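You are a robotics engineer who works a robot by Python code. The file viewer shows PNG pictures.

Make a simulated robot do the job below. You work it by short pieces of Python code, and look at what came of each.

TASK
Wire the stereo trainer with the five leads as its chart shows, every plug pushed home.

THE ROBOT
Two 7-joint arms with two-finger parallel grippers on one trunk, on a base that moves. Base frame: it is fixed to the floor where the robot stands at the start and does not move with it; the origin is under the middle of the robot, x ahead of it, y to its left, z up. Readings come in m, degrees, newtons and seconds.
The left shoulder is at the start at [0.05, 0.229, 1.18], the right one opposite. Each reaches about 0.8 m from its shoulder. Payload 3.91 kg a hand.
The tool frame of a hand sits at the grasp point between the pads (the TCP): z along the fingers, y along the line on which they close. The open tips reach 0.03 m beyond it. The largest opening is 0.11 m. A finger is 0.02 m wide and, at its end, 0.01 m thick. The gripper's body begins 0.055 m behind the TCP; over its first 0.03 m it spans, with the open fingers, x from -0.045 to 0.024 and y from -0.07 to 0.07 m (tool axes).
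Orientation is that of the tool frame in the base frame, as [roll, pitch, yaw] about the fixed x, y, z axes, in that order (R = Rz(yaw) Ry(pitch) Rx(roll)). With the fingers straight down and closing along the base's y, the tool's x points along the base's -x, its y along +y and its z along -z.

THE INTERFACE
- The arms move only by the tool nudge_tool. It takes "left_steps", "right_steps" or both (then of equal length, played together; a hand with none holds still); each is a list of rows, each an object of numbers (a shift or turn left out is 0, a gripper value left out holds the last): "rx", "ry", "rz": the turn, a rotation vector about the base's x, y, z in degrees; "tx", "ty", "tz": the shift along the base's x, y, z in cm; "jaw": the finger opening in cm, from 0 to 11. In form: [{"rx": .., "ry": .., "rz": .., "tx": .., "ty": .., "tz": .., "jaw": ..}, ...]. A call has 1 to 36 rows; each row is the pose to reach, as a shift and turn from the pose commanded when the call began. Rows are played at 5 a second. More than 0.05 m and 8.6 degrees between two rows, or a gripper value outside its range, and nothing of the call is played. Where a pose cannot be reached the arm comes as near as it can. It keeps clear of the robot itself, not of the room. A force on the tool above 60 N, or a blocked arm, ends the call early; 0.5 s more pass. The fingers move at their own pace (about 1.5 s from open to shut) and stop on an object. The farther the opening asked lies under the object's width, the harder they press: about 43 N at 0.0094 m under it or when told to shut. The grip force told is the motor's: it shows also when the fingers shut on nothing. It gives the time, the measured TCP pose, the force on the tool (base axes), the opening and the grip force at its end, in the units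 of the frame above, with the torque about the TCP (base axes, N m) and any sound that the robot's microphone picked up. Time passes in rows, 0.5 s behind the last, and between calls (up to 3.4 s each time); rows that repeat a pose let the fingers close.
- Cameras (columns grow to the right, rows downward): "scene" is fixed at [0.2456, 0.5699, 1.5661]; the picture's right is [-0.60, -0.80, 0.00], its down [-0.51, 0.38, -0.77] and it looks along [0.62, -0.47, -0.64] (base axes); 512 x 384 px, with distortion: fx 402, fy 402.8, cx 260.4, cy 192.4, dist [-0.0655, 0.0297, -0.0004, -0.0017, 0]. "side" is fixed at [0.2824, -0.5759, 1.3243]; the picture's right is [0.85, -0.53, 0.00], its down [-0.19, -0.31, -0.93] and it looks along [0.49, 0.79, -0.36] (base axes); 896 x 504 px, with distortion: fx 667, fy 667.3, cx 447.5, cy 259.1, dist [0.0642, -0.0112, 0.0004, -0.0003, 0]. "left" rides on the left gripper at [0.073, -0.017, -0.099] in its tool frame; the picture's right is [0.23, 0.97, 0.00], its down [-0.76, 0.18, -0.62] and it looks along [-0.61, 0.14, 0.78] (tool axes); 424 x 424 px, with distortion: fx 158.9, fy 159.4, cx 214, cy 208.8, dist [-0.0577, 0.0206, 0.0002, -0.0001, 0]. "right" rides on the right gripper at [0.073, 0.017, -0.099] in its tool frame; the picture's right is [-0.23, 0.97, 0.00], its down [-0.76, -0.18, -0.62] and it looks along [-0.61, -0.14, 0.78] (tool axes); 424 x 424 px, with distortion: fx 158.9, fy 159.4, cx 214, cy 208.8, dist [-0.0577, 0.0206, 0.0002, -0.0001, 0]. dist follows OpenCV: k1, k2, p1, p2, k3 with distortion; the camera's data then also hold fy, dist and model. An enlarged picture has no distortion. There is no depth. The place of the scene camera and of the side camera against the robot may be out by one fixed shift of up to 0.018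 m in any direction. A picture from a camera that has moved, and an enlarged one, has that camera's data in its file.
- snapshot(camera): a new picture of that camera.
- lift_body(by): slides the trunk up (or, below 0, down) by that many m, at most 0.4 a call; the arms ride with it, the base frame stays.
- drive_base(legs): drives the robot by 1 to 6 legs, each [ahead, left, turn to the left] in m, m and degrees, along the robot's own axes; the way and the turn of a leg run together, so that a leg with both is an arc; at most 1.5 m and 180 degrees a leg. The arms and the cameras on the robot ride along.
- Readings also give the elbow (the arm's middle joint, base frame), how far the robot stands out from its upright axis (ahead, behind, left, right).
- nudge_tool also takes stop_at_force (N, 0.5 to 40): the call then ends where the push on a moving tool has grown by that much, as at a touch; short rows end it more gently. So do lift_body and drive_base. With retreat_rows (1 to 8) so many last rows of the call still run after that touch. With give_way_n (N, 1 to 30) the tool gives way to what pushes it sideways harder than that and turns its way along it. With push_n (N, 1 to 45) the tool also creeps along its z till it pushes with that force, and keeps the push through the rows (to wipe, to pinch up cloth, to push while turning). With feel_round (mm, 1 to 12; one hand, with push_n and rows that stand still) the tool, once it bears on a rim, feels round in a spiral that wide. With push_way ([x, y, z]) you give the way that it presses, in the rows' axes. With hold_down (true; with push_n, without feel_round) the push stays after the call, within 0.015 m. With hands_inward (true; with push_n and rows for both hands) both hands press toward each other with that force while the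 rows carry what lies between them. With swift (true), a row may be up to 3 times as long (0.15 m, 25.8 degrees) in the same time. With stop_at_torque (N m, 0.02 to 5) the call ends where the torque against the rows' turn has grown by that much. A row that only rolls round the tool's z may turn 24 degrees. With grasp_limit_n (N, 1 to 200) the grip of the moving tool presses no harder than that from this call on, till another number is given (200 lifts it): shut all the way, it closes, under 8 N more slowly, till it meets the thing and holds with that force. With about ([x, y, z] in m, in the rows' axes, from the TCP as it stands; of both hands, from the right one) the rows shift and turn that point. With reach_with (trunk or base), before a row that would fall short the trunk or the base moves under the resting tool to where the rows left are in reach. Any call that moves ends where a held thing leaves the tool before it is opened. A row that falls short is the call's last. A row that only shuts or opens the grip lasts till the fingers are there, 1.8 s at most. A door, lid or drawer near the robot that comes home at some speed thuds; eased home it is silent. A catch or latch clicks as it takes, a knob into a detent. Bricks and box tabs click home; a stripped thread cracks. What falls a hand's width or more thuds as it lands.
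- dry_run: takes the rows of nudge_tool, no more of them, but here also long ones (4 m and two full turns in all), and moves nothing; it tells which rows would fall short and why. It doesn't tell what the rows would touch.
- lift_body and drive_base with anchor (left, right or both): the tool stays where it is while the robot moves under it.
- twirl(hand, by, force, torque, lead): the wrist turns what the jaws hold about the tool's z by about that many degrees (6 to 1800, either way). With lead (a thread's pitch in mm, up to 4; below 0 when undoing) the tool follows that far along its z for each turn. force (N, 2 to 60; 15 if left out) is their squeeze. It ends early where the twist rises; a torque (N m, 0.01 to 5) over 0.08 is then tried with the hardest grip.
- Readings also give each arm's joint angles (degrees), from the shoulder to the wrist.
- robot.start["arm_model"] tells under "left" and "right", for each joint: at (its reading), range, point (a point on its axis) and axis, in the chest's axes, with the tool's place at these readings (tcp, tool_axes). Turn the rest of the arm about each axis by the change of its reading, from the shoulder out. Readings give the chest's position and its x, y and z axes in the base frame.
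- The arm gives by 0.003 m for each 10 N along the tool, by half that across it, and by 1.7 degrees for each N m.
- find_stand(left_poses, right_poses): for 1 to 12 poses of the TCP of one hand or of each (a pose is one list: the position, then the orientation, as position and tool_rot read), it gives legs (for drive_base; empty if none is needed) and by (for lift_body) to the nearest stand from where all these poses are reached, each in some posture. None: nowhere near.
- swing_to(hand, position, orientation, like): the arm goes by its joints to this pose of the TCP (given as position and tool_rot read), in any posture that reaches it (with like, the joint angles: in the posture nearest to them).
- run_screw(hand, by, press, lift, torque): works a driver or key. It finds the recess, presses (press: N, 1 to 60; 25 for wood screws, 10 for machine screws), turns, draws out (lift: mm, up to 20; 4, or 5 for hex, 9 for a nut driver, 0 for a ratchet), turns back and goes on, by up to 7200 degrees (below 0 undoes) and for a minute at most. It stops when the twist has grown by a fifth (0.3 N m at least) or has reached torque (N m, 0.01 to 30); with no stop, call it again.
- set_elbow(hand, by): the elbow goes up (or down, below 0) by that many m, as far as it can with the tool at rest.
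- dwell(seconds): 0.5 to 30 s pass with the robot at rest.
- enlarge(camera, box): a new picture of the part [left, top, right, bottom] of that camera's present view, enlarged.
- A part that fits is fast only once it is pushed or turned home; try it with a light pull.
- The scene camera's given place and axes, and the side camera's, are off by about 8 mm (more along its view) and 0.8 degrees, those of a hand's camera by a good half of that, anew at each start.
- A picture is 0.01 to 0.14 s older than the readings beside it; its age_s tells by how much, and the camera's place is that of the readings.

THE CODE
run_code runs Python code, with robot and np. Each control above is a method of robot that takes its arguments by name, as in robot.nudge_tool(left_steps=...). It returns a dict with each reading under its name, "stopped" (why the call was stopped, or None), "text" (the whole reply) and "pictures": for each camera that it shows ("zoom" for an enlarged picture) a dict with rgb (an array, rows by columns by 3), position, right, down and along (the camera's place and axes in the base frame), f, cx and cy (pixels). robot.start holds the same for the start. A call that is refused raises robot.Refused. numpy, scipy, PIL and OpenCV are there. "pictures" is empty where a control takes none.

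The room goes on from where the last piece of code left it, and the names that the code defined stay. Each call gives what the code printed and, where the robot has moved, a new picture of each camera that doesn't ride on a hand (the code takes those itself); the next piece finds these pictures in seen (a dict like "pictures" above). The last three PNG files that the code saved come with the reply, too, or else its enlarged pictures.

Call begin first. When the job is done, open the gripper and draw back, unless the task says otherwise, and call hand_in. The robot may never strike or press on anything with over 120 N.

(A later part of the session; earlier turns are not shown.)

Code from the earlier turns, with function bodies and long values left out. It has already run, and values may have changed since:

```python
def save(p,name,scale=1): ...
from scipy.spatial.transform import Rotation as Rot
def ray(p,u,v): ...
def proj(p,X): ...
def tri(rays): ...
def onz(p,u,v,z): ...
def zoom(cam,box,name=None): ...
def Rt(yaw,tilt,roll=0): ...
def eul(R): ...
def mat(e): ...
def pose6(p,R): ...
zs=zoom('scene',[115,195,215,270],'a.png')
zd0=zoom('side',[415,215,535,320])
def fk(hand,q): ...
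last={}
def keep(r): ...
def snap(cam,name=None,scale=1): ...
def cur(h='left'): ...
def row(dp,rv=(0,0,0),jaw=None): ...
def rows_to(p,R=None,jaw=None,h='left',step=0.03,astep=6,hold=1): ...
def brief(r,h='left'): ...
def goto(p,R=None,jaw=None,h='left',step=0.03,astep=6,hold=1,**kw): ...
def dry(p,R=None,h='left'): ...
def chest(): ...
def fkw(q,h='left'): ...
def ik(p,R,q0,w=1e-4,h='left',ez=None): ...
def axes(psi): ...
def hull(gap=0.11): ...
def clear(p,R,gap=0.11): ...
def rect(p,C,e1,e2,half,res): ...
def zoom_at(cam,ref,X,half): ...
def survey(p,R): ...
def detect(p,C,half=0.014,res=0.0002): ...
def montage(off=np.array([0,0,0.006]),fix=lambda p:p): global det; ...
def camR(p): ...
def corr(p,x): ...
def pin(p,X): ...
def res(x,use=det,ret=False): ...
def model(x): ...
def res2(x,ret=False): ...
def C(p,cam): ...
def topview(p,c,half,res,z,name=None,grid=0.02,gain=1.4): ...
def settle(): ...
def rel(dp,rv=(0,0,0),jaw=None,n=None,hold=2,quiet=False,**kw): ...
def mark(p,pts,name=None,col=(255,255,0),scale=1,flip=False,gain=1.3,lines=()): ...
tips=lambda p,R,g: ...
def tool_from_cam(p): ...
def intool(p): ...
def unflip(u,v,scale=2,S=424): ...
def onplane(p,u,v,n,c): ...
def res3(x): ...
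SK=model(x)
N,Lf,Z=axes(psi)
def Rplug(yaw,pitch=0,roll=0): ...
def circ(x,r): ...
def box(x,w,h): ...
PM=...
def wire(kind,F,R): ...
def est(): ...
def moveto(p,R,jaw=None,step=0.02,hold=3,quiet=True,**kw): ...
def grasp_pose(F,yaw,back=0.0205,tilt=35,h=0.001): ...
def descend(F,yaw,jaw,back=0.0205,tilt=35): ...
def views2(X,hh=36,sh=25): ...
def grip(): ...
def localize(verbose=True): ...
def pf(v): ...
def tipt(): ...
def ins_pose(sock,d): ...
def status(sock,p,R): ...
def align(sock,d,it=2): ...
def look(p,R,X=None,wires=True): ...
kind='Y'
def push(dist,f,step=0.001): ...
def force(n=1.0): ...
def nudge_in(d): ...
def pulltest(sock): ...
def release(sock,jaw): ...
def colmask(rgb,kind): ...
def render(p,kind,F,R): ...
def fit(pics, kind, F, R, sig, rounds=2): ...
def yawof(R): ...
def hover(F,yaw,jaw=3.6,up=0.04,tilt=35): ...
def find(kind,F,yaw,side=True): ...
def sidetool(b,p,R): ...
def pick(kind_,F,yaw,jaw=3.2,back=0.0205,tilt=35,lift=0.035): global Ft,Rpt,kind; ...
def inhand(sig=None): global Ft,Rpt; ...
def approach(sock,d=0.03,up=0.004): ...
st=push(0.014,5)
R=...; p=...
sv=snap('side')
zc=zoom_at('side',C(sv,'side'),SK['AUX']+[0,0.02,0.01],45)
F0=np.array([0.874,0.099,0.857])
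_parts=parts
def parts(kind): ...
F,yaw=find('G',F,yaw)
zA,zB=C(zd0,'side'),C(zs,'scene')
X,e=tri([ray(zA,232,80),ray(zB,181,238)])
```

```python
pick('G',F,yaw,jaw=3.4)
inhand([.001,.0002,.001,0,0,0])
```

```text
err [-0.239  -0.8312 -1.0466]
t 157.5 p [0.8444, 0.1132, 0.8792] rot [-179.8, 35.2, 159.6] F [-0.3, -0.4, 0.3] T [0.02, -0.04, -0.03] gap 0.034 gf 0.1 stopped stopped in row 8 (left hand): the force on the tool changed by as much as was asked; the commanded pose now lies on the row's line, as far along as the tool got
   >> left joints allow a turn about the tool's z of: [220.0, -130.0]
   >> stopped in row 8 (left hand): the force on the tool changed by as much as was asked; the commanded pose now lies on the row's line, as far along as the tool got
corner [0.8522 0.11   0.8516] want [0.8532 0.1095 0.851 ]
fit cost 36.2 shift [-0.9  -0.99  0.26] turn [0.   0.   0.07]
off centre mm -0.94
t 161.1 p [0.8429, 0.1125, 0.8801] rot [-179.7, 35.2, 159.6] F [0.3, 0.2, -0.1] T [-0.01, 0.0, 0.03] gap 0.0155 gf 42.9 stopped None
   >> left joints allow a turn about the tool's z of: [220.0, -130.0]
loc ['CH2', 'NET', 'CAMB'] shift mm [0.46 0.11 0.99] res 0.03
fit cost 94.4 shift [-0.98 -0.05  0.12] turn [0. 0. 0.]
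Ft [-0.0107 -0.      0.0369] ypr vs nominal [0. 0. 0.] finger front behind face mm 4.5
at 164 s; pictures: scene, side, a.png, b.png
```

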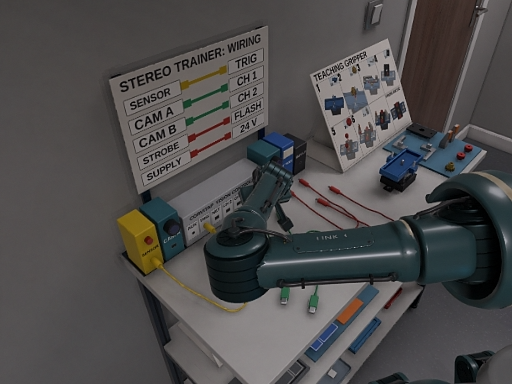

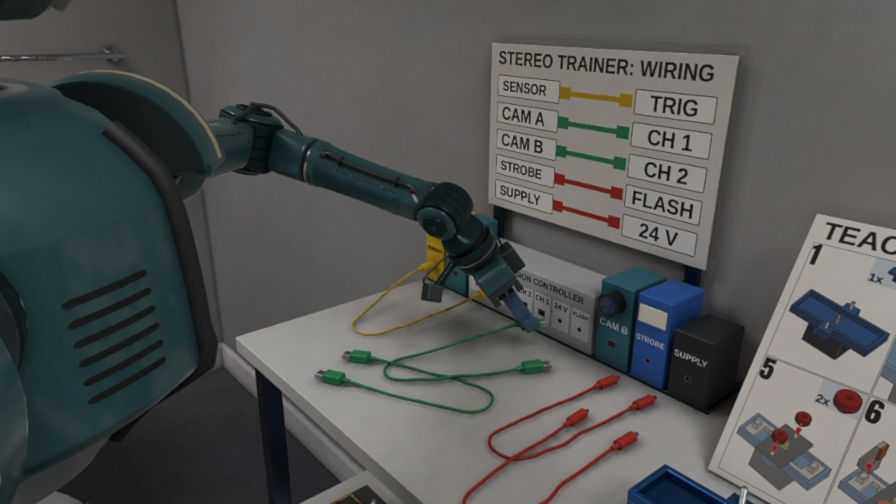

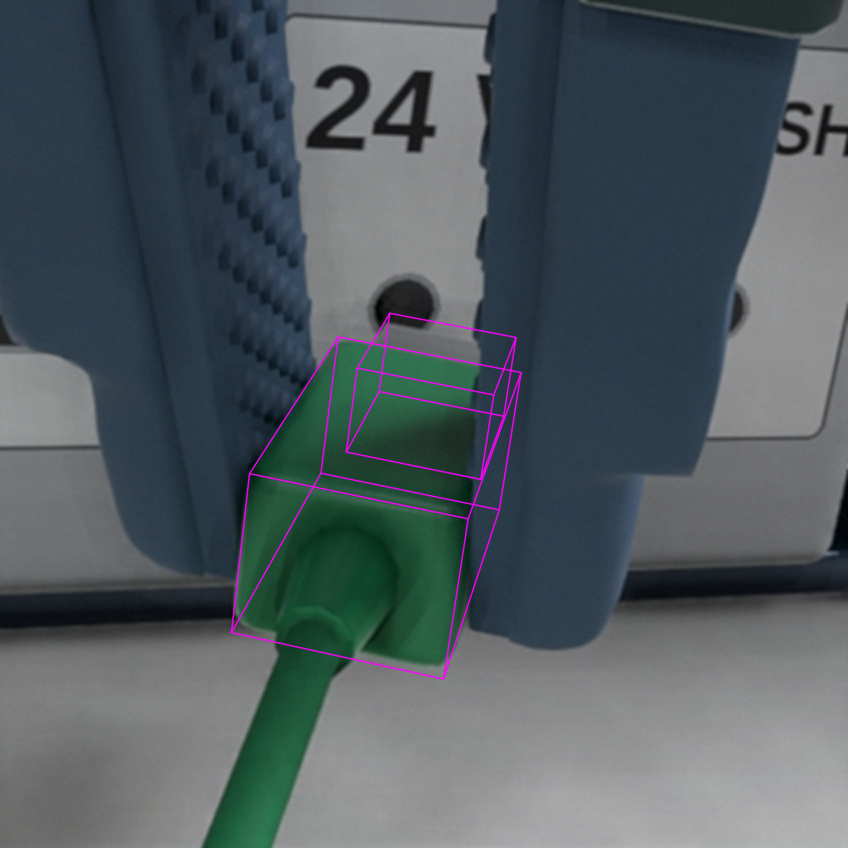

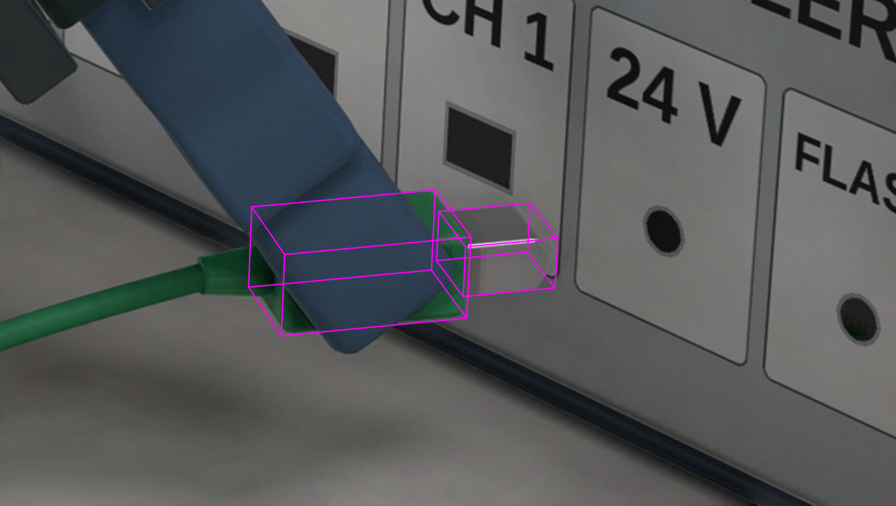

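```python
def via(sock,d,up,**kw):
    pt,Rg=ins_pose(sock,d); return moveto(pt+[0,0,up],Rg,step=0.012,stop_at_force=6,**kw)
def align(sock,d,it=4):
    for i in range(it+1):
        p,R=localize(); status(sock,p,R)
        pt,Rg=ins_pose(sock,d); rv=Rot.from_matrix(Rg@R.T).as_rotvec(degrees=True)
        te=pf(p+R@tipt()-SK[sock]); rot=np.linalg.norm(rv)>0.6 or i==0
        if i==it or (np.hypot(te[1],te[2])<0.3 and not rot and abs(te[0]+d*1000)<2): break
        if rot: dp=pt-p
        else: dp=SK[sock]-N*d-(p+R@tipt()); rv=np.zeros(3); dp-=N*(dp@N)*(abs(dp@N)<0.002)
        rel(dp,rv,n=max(2,int(np.linalg.norm(dp)/0.005)),hold=3,quiet=True,stop_at_force=8)
    return p,R
via('CH1',0.05,0.03)
via('CAMA',0.045,0.032)
via('CAMA',0.028,0.003)
p,R=align('CAMA',0.004)
a,b=look(p,R)
```

```text
loc ['AUX', 'NET', 'CH2', 'CH1'] shift mm [-0.16  0.1  -0.28] res 0.05
tip-socket (in,left,up) mm [-27.57   1.29   3.37] yaw,pitch(down),roll [-0.37  0.22 -0.06]
loc ['AUX', 'NET', 'CH2'] shift mm [ 0.37 -1.02  0.37] res 0.04
tip-socket (in,left,up) mm [-4.07  0.1  -0.96] yaw,pitch(down),roll [ 0.15 -0.35 -0.14]
loc ['AUX', 'NET', 'CH2'] shift mm [-0.14 -0.55  1.18] res 0.12
tip-socket (in,left,up) mm [-3.84  0.07 -0.03] yaw,pitch(down),roll [ 0.11 -0.29 -0.16]
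at 183 s; pictures: scene, side, a.png, b.png
```

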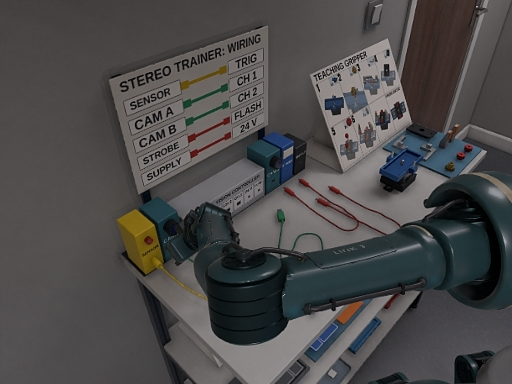

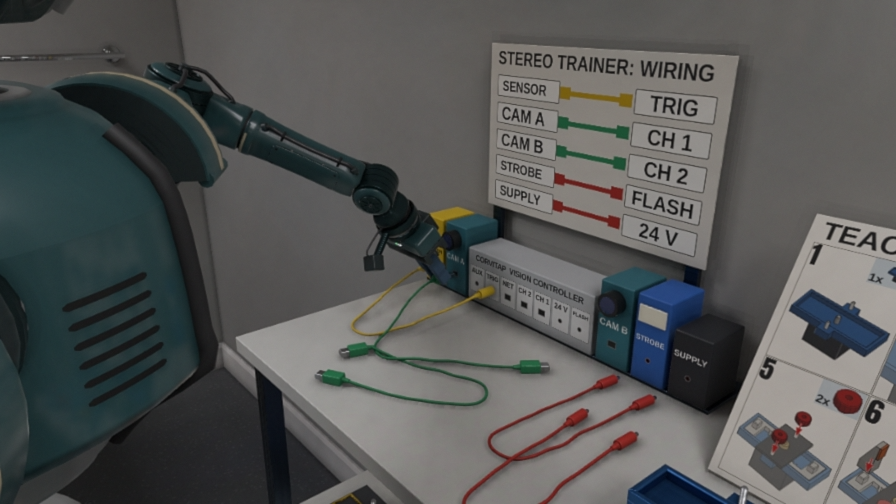

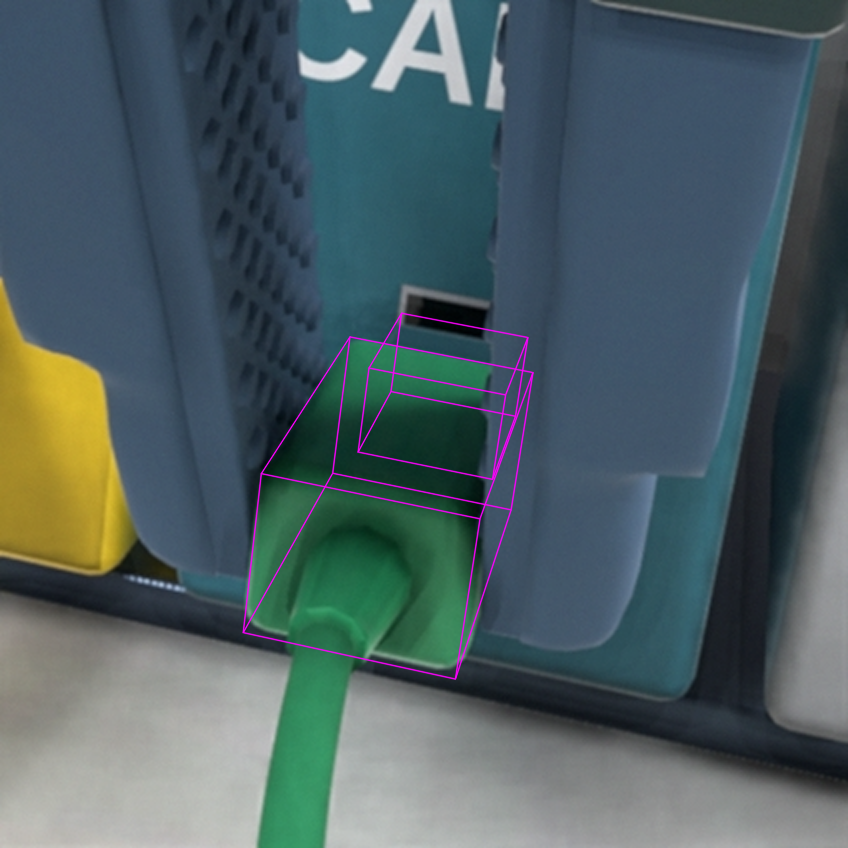

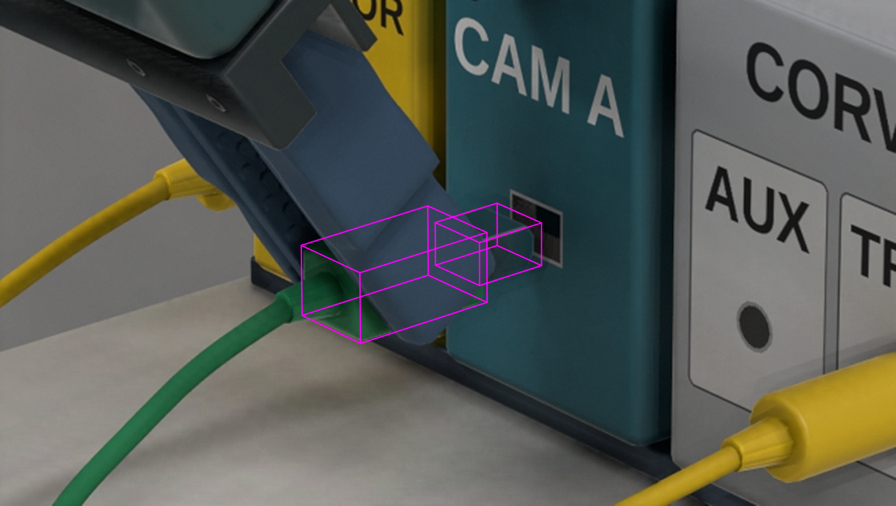

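```python
st=push(0.011,5)
p,R=localize(); status('CAMA',p,R)
if st is None:
    push(0.011,16)
    p,R=localize(); status('CAMA',p,R)
a,b=look(p,R)
```

```text
push 0.011 5 | None | F [-4.5466  0.706   2.5   ] [-3.4826  0.3627  2.3   ] T [0.0, 0.0, 0.01] [] []
loc ['AUX', 'NET', 'CH2'] shift mm [ 0.43 -0.11  0.3 ] res 0.03
tip-socket (in,left,up) mm [ 5.19 -0.36 -0.06] yaw,pitch(down),roll [ 0.22 -0.25 -0.06]
push 0.011 16 | None | F [-10.6592   1.0152   1.8   ] [-9.5689  0.8701  2.1   ] T [0.05, 0.13, 0.01] ['heard: snap'] []
loc ['AUX', 'NET', 'CH2'] shift mm [-0.18  0.51  0.11] res 0.05
tip-socket (in,left,up) mm [13.27 -0.31 -0.06] yaw,pitch(down),roll [0.4  0.37 0.05]
at 191 s; pictures: scene, side, a.png, b.png
```

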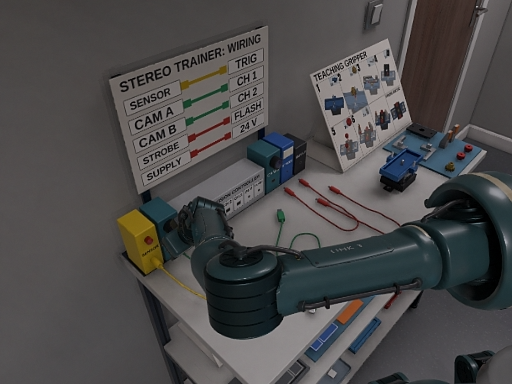

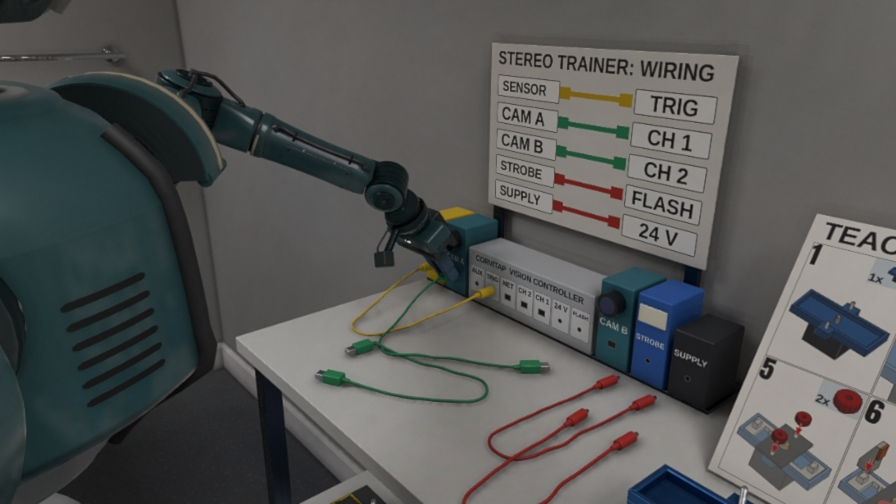

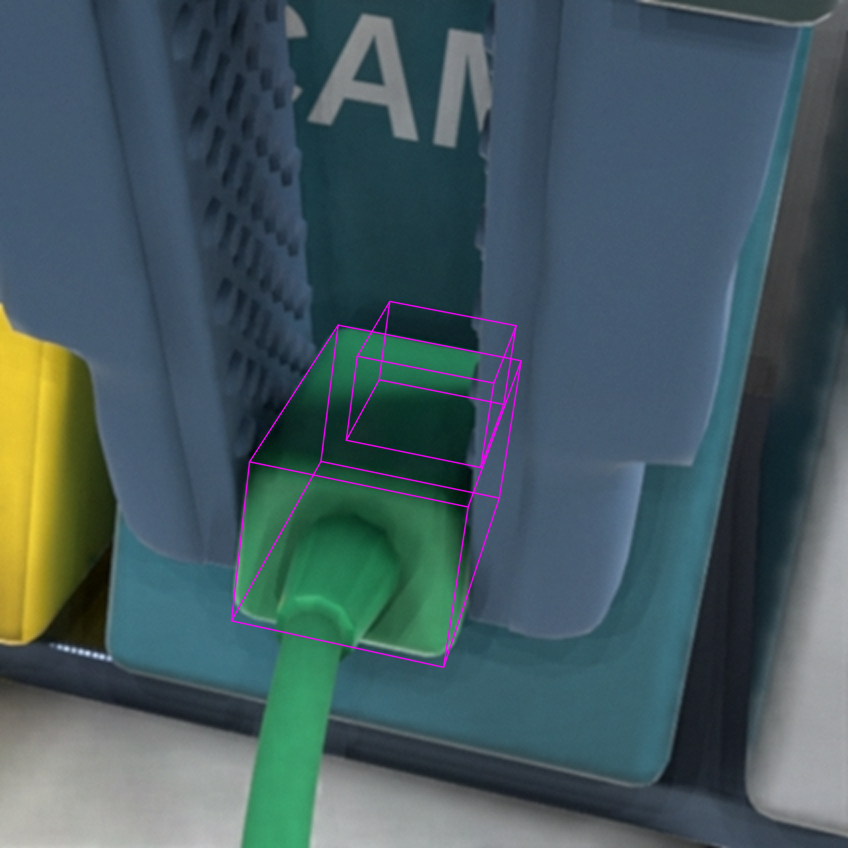

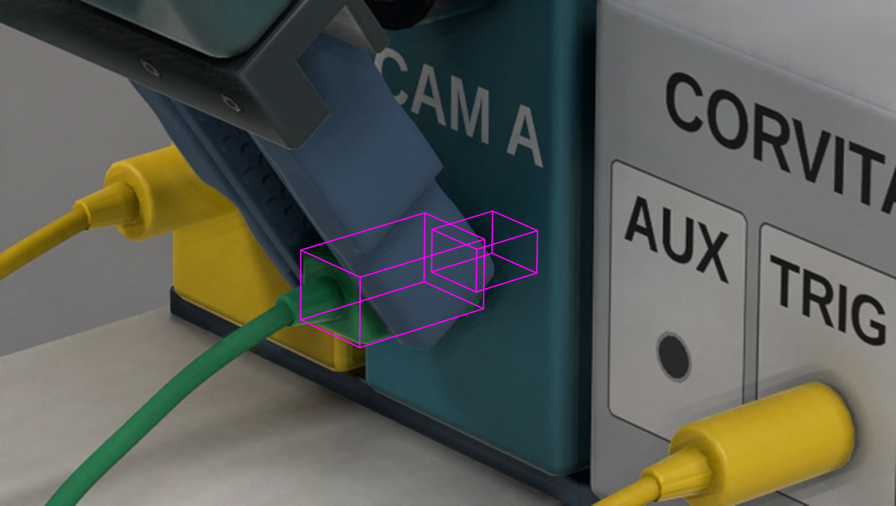

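```python
nudge_in(0.0015); p,R=localize(False); status('CAMA',p,R)
f=pulltest('CAMA')
release('CAMA',2.6)
sv=snap('side'); zc=zoom_at('side',C(sv,'side'),SK['CAMA'],25); mark(zc,[],'c.png')
moveto([0.76,0.2,1.0],Rt(0,15),jaw=4)
hv=snap('left'); 
topview(C(hv,'left'),[0.73,0.18],(0.22,0.2),0.0005,0.853,'a.png',0.05,gain=1.0)
zt=zoom('side',[300,290,570,430]); mark(zt,[],'b.png');
```

```text
moved 1.5 F [-10.8   0.9   3. ] []
tip-socket (in,left,up) mm [14.12 -0.35 -0.15] yaw,pitch(down),roll [0.36 0.26 0.02]
moved -3.5 F [-4.4  1.6  0.8] []
moved -2.1 F [-0.7  2.4 -0.1] []
tip-socket (in,left,up) mm [13.91 -0.3   0.1 ] yaw,pitch(down),roll [ 0.49 -0.24  0.12]
moved 0.8 F [-1.2  2.3 -1.7] []
t 202.3 p [0.8484, 0.3315, 0.9142] rot [-179.6, 35.3, -171.7] F [0.0, -0.1, -0.1] T [0.01, 0.01, -0.03] gap 0.0255 gf 0.1 stopped None
   >> left joints allow a turn about the tool's z of: [220.0, -120.0]
t 205.0 p [0.8042, 0.3245, 0.9695] rot [-179.6, 35.3, -171.7] F [-0.4, 0.0, 0.1] T [0.04, 0.03, 0.0] gap 0.0255 gf 0.1 stopped None
   >> left joints allow a turn about the tool's z of: [360.0, -120.0]
at 208 s; pictures: scene, side, c.png, a.png, b.png
```

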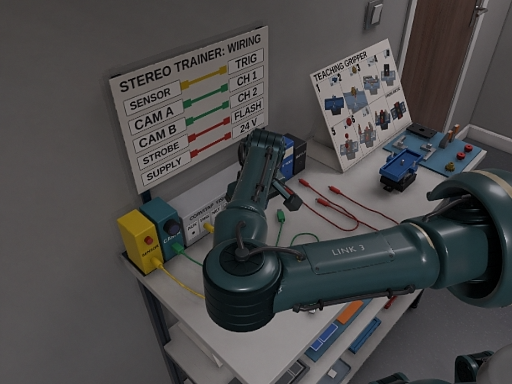

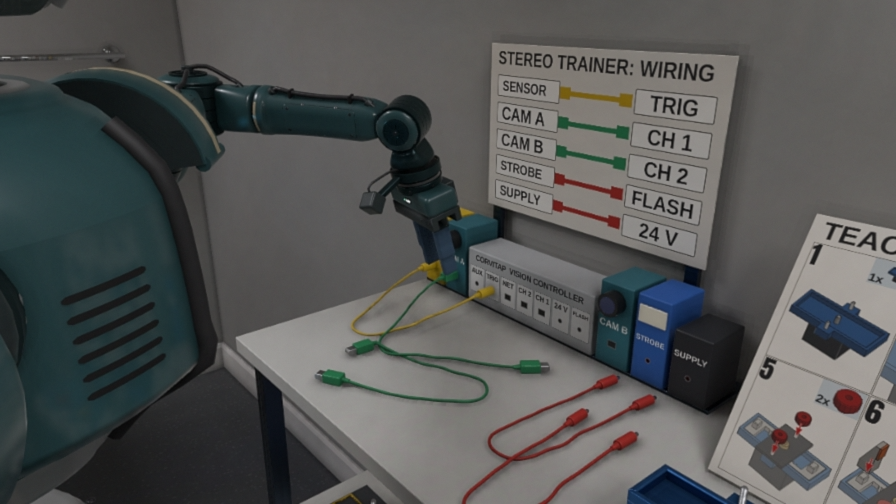

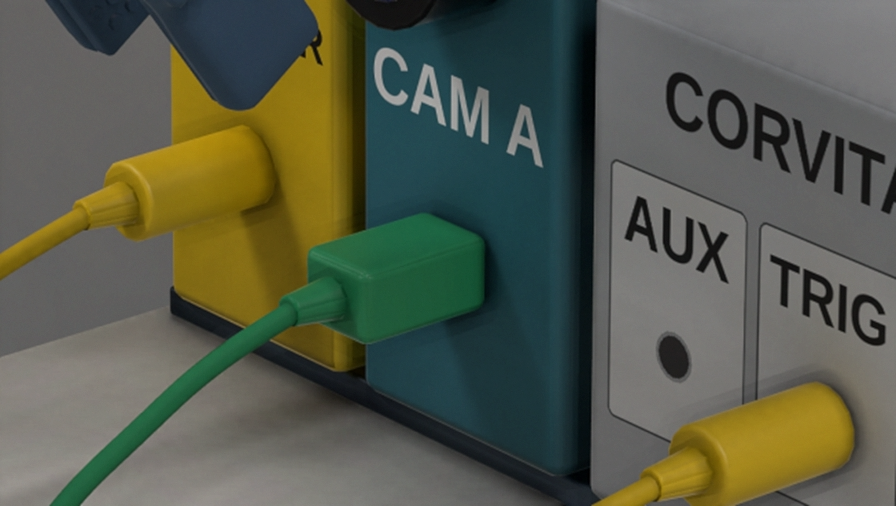

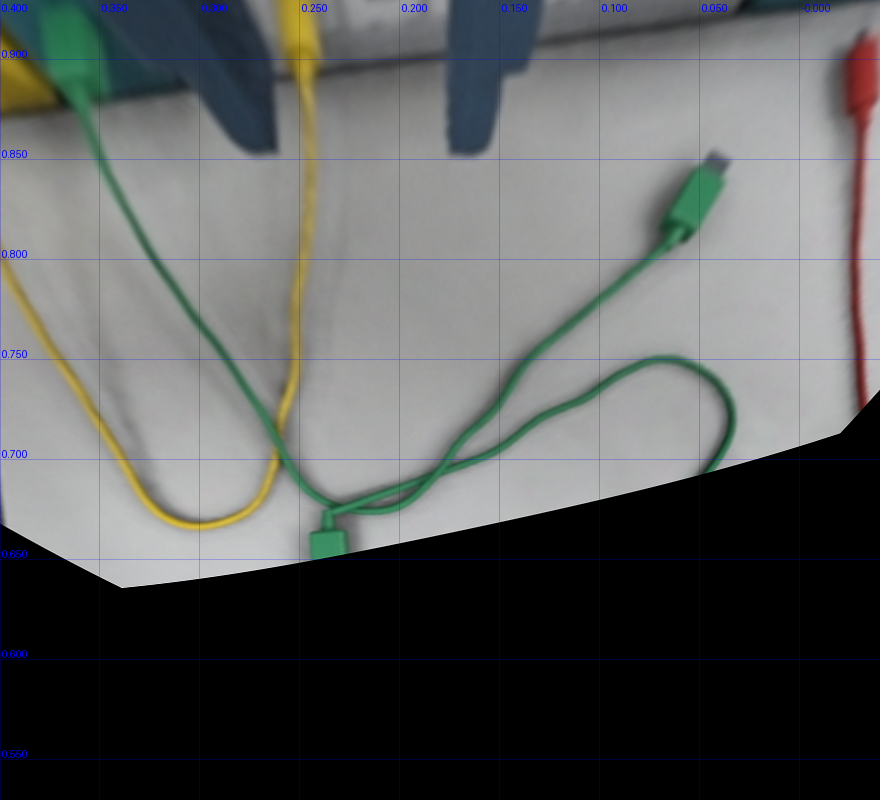

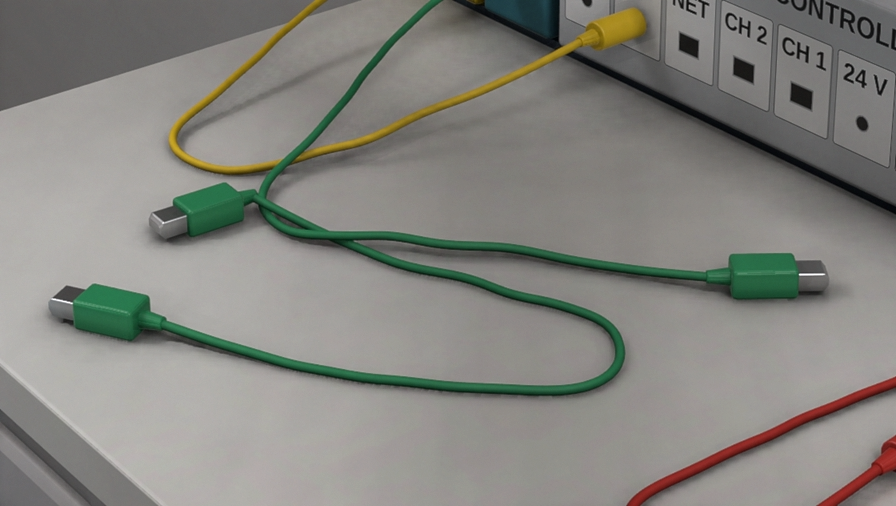

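```python
F0=np.array([0.841,0.046,0.8565])
hover(F0,-33,jaw=4,up=0.06); hover(F0,-33,jaw=4)
F,yaw=find('G',F0,-33)
```

```text
fit cost 85.8 shift [-6.45  0.75  0.66] turn [0.   0.   0.63]
F [0.8361 0.0503 0.8572] yaw -32.37035757985955
at 213 s; pictures: scene, side, a.png, b.png
```

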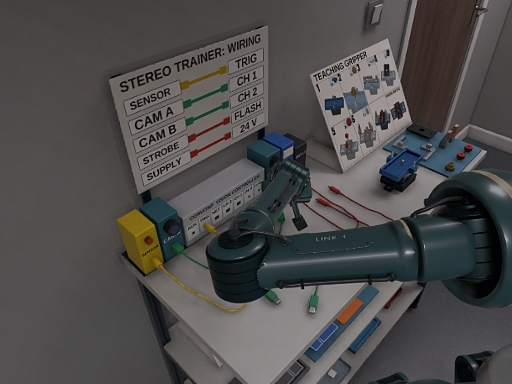

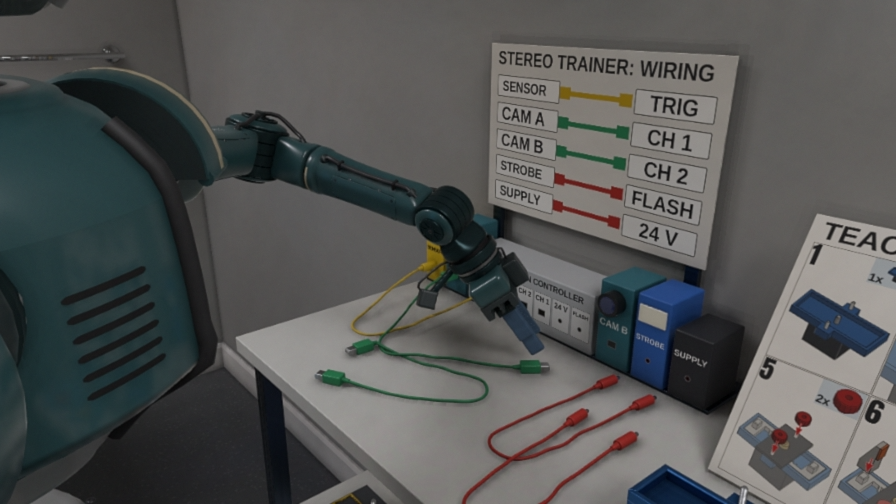

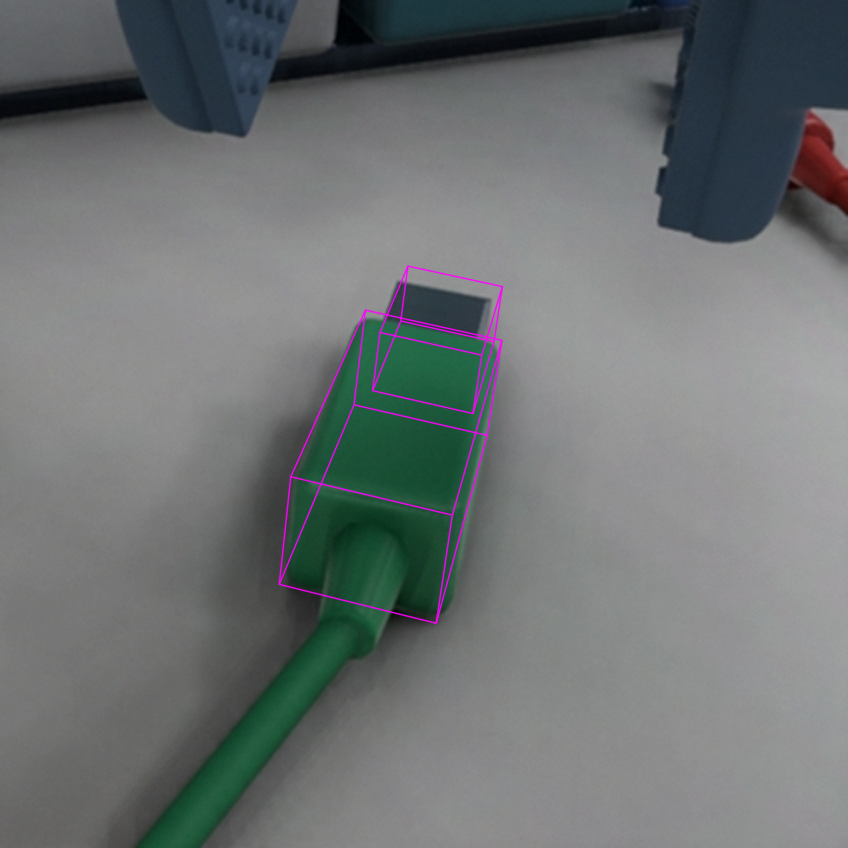

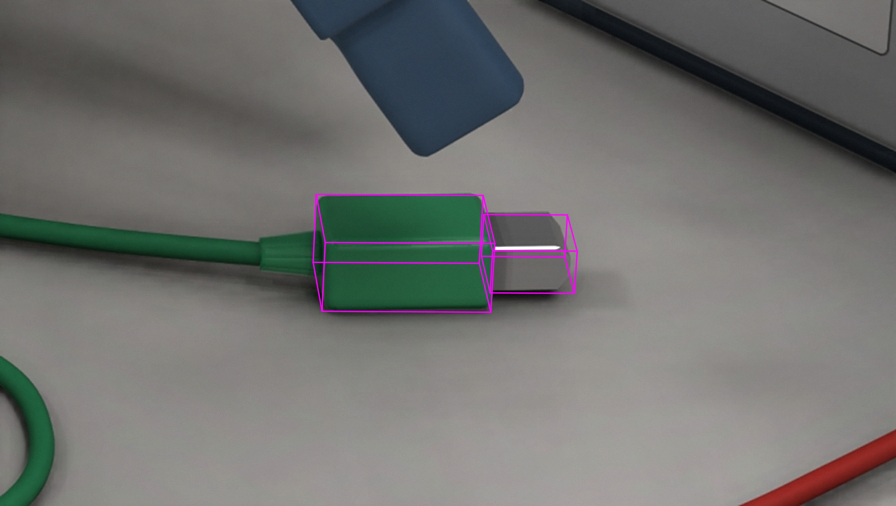

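```python
pick('G',F,-30.5,jaw=3.4)
inhand([.001,.0002,.001,0,0,0])
```

```text
err [ 1.0993 -0.4614  0.6539]
t 219.1 p [0.8098, 0.0658, 0.8799] rot [180.0, 34.9, 149.5] F [-1.3, 0.1, 1.0] T [0.0, -0.01, -0.03] gap 0.0338 gf 0.1 stopped stopped in row 7 (left hand): the force on the tool changed by as much as was asked; the commanded pose now lies on the row's line, as far along as the tool got
   >> left joints allow a turn about the tool's z of: [220.0, -130.0]
   >> stopped in row 7 (left hand): the force on the tool changed by as much as was asked; the commanded pose now lies on the row's line, as far along as the tool got
corner [0.8175 0.0607 0.8513] want [0.8184 0.0607 0.851 ]
fit cost 67.0 shift [-0.05  1.33 -0.66] turn [ 0.    0.   -2.16]
off centre mm 1.82
t 222.6 p [0.8107, 0.0661, 0.8808] rot [180.0, 34.9, 149.5] F [1.1, -0.8, -0.1] T [0.0, -0.02, 0.03] gap 0.0156 gf 42.9 stopped None
   >> left joints allow a turn about the tool's z of: [220.0, -130.0]
loc ['24V', 'CH1', 'CH2', 'NET', 'STROBE'] shift mm [ 0.34 -0.2   0.72] res 0.09
fit cost 130.3 shift [-0.04  0.1  -1.54] turn [0. 0. 0.]
Ft [-0.0098  0.0001  0.0374] ypr vs nominal [0. 0. 0.] finger front behind face mm 4.1
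at 225 s; pictures: scene, side, a.png, b.png
```

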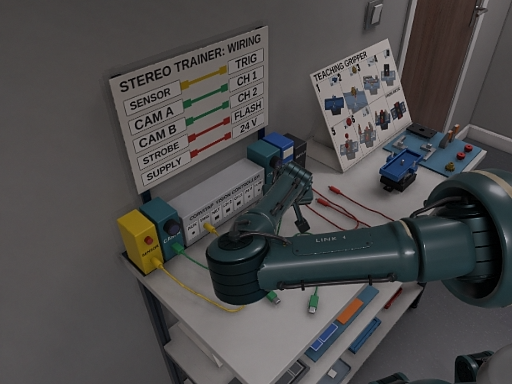

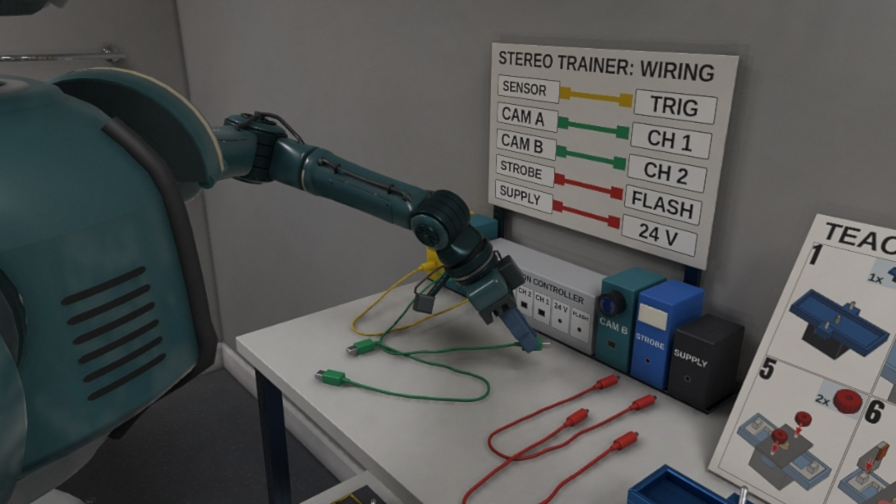

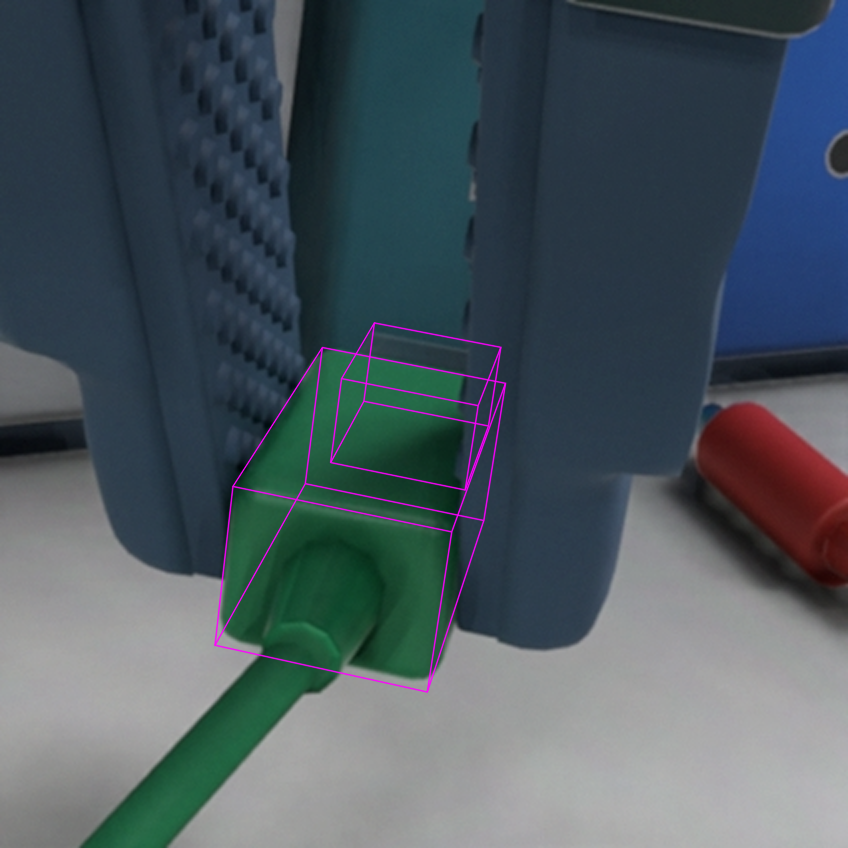

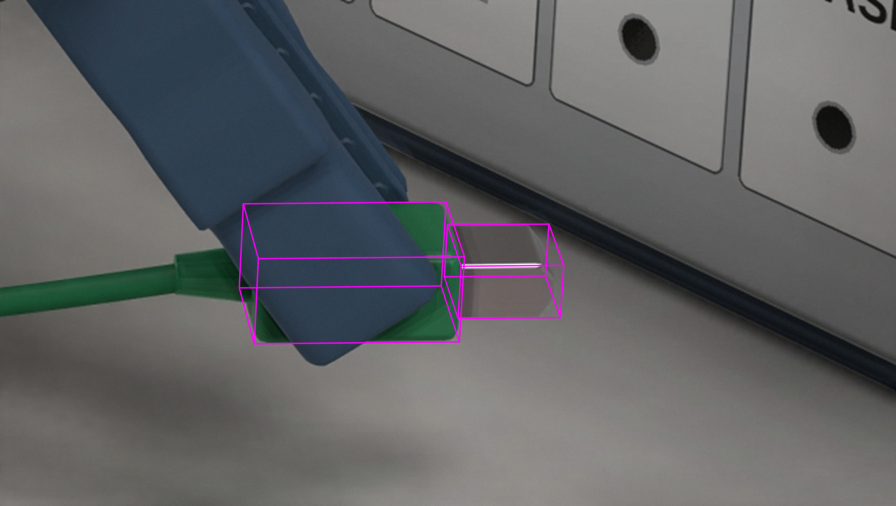

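```python
via('CH1',0.03,0.003)
p,R=align('CH1',0.004)
a,b=look(p,R)
```

```text
loc ['24V', 'NET', 'FLASH', 'CAMB', 'AUX'] shift mm [-0.56 -0.35  0.53] res 0.07
tip-socket (in,left,up) mm [-28.47   1.56   3.92] yaw,pitch(down),roll [-0.3  -0.19  0.33]
loc ['24V', 'FLASH', 'NET', 'CAMB', 'AUX'] shift mm [-0.55  0.81  0.94] res 0.06
tip-socket (in,left,up) mm [-4.61 -1.21 -0.36] yaw,pitch(down),roll [0.17 0.27 0.  ]
loc ['24V', 'FLASH', 'NET', 'CAMB', 'AUX'] shift mm [-0.53  0.11  0.7 ] res 0.06
tip-socket (in,left,up) mm [-4.63  0.29  0.57] yaw,pitch(down),roll [ 0.18  0.24 -0.01]
loc ['24V', 'FLASH', 'NET', 'CAMB', 'AUX'] shift mm [-0.22  0.26  1.04] res 0.06
tip-socket (in,left,up) mm [-5.34 -0.46 -0.49] yaw,pitch(down),roll [ 0.17  0.26 -0.01]
loc ['24V', 'NET', 'FLASH', 'CAMB', 'AUX'] shift mm [ 1.05  0.43 -0.11] res 0.05
tip-socket (in,left,up) mm [-5.45  0.89  0.3 ] yaw,pitch(down),roll [0.2  0.25 0.01]
at 237 s; pictures: scene, side, a.png, b.png
```

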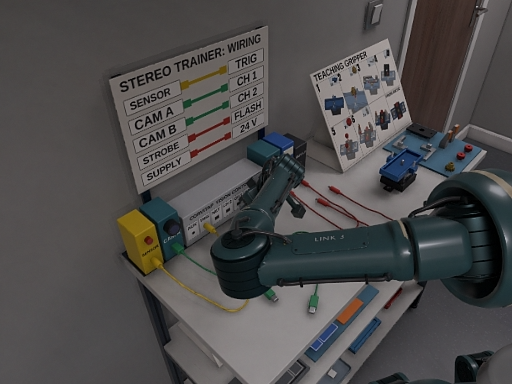

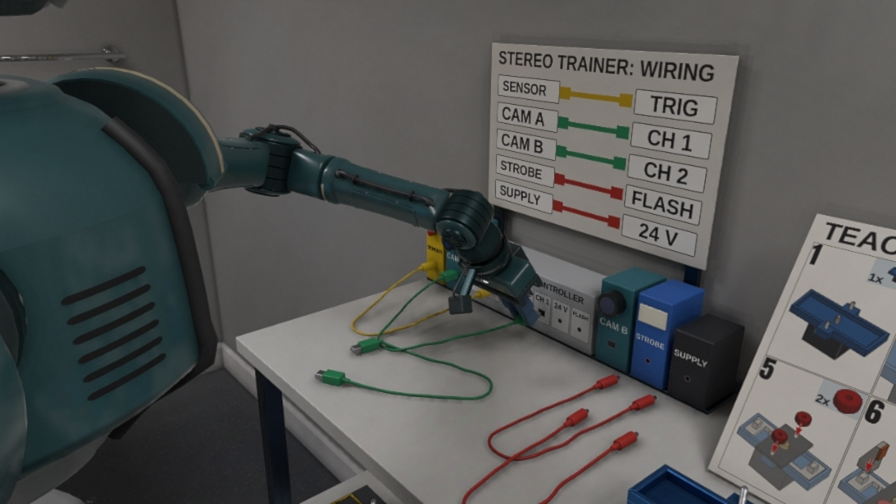

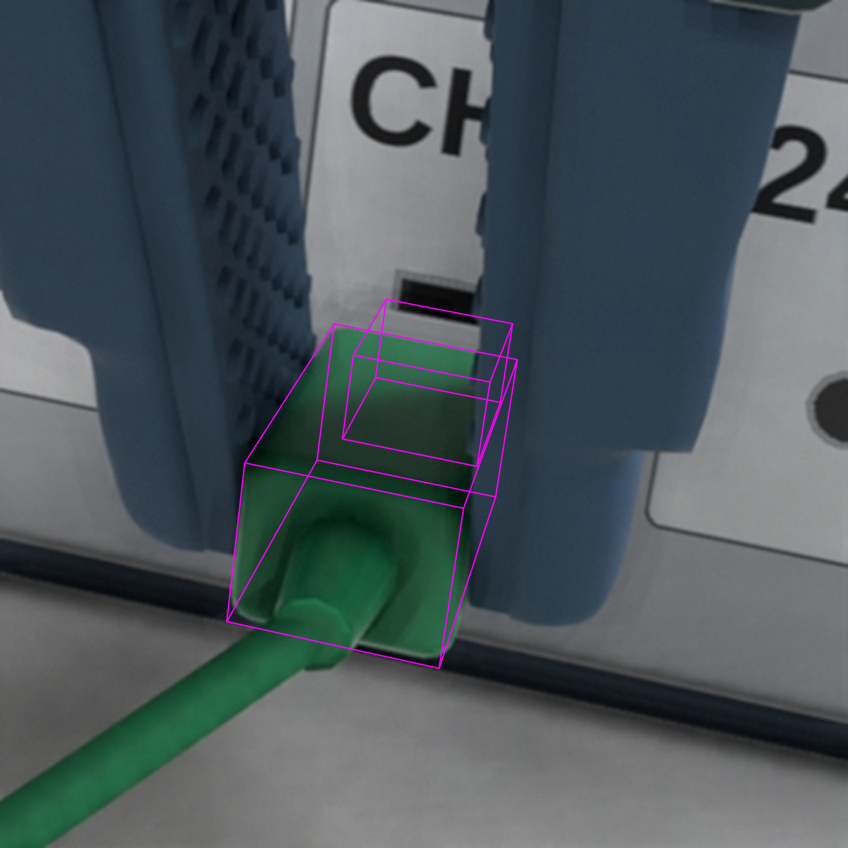

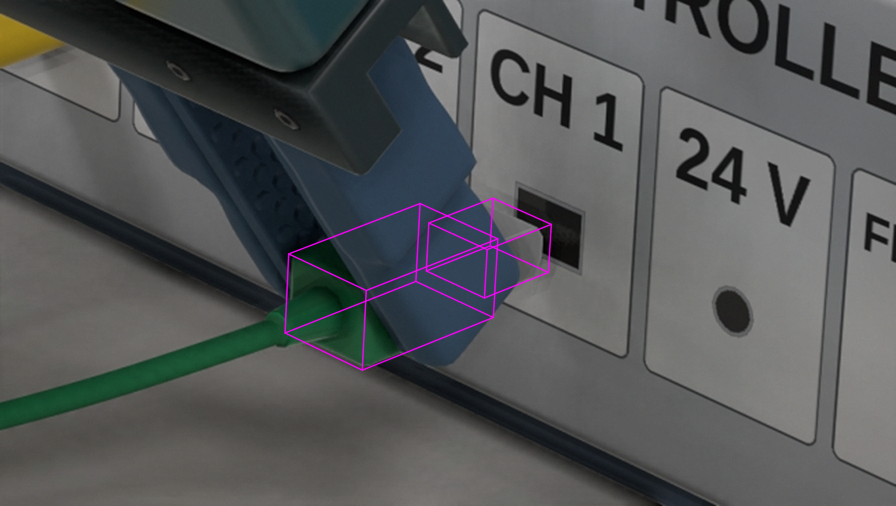

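```python
def insert(sock,first=0.005,fmax=18):
    p,R=localize(False); te=pf(p+R@tipt()-SK[sock])/1000
    d=first-te[0]; n=int(np.ceil(d/0.001))
    lat=-Lf*te[1]*0.8-Z*te[2]*0.8
    r=keep(robot.nudge_tool(left_steps=[row(N*d*(i+1)/n+lat*min(1,(i+1)/2)) for i in range(n)],stop_at_force=7))
    print('entry',r['stopped'] and r['stopped'][:60],[l for l in r['text'].split('\n') if 'heard' in l],'F',force())
    p,R=localize(False); status(sock,p,R); te=pf(p+R@tipt()-SK[sock])/1000
    if te[0]>0.0025:
        push(PM[kind]['pl']-te[0]+0.004,fmax)
        p,R=localize(False); status(sock,p,R)
    return p,R
p,R=insert('CH1')
a,b=look(p,R)
```

```text
entry None [] F [-2.5377  0.6404  0.3   ]
tip-socket (in,left,up) mm [ 4.39 -0.04 -0.1 ] yaw,pitch(down),roll [0.14 0.32 0.01]
push 0.01361 18 | None | F [-11.842    0.4665   2.8   ] [-12.0402   0.4929   2.7   ] T [0.01, 0.16, 0.02] ['heard: snap'] []
tip-socket (in,left,up) mm [14.05 -0.12 -0.22] yaw,pitch(down),roll [0.08 0.6  0.04]
at 246 s; pictures: scene, side, a.png, b.png
```

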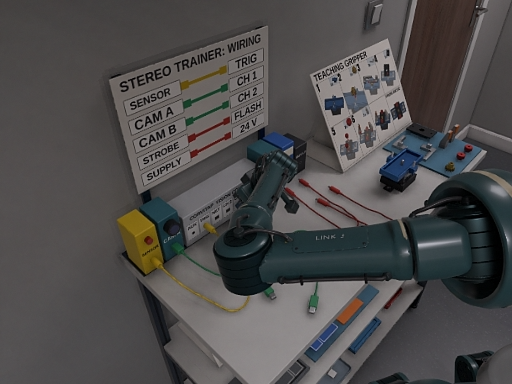

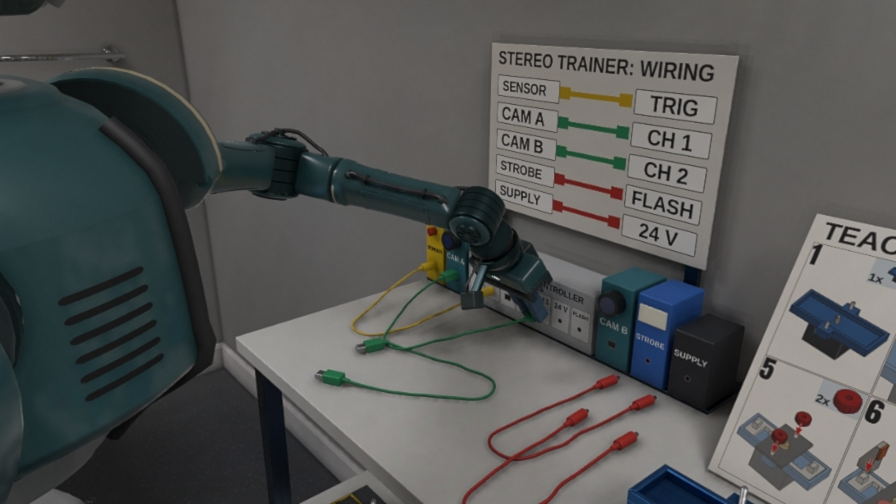

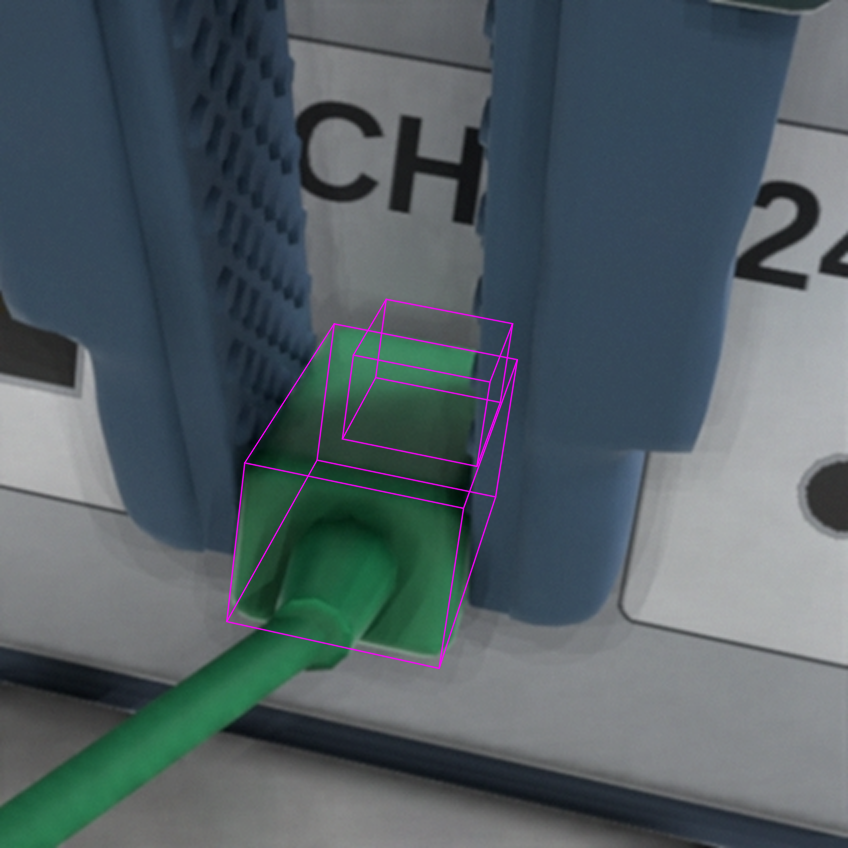

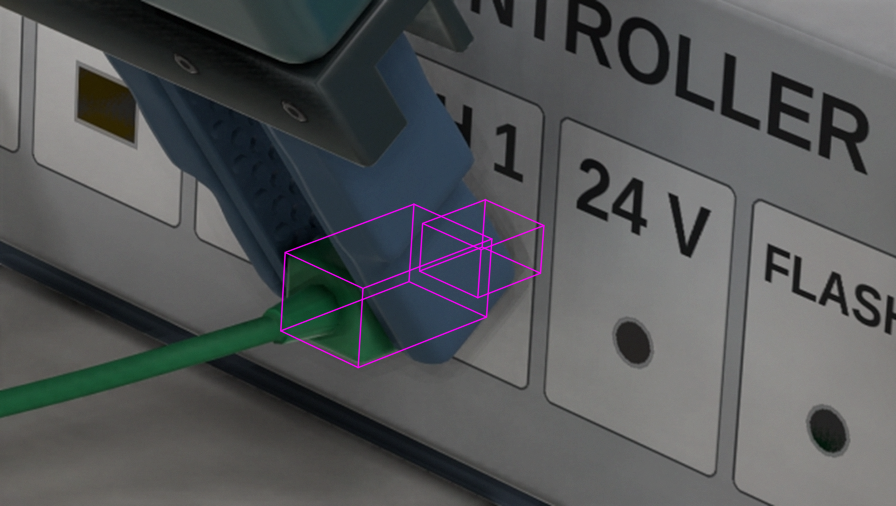

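```python
def pulltest(sock):
    f=force()
    for i in range(5):
        f=nudge_in(max(-0.004,(f[0]-2.5)*0.0003))
        if f[0]>1.6: break
        if f[0]>-1 and i>=2: break
    p,R=localize(False); status(sock,p,R)
    return f
f=pulltest('CH1')
release('CH1',2.6)
sv=snap('side'); zc=zoom_at('side',C(sv,'side'),SK['CH1'],25); mark(zc,[],'c.png')
moveto([0.70,0.17,1.0],Rt(10,0),jaw=8)
hv=snap('left'); 
topview(C(hv,'left'),[0.70,0.18],(0.22,0.2),0.0005,0.853,'a.png',0.05,gain=1.0)
zt=zoom('side',[300,310,510,420]); mark(zt,[],'b.png'); print(last['left_joint angles'])
```

```text
moved -4.0 F [-4.3  1.7  0.8] []
moved -2.0 F [-1.2  0.5 -0.2] []
moved -1.1 F [ 4.5 -0.8 -0.8] []
tip-socket (in,left,up) mm [14.07 -0.12 -0.15] yaw,pitch(down),roll [ 0.12 -0.03 -0.11]
moved 2.2 F [-0.2  0.1 -0.7] []
t 257.3 p [0.8765, 0.1292, 0.9144] rot [179.9, 34.9, -172.2] F [-0.4, -0.1, -0.8] T [-0.01, 0.03, -0.02] gap 0.0257 gf 0.1 stopped None
   >> left joints allow a turn about the tool's z of: [250.0, -200.0]
t 260.1 p [0.8311, 0.1259, 0.9706] rot [-179.9, 34.9, -172.2] F [0.5, 0.5, -0.4] T [-0.01, -0.03, 0.01] gap 0.0257 gf 0.1 stopped None
   >> left joints allow a turn about the tool's z of: [250.0, -100.0]
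[54.7, 92.3, -54.0, 121.2, 91.3, -89.7, 64.6]
at 263 s; pictures: scene, side, c.png, a.png, b.png
```

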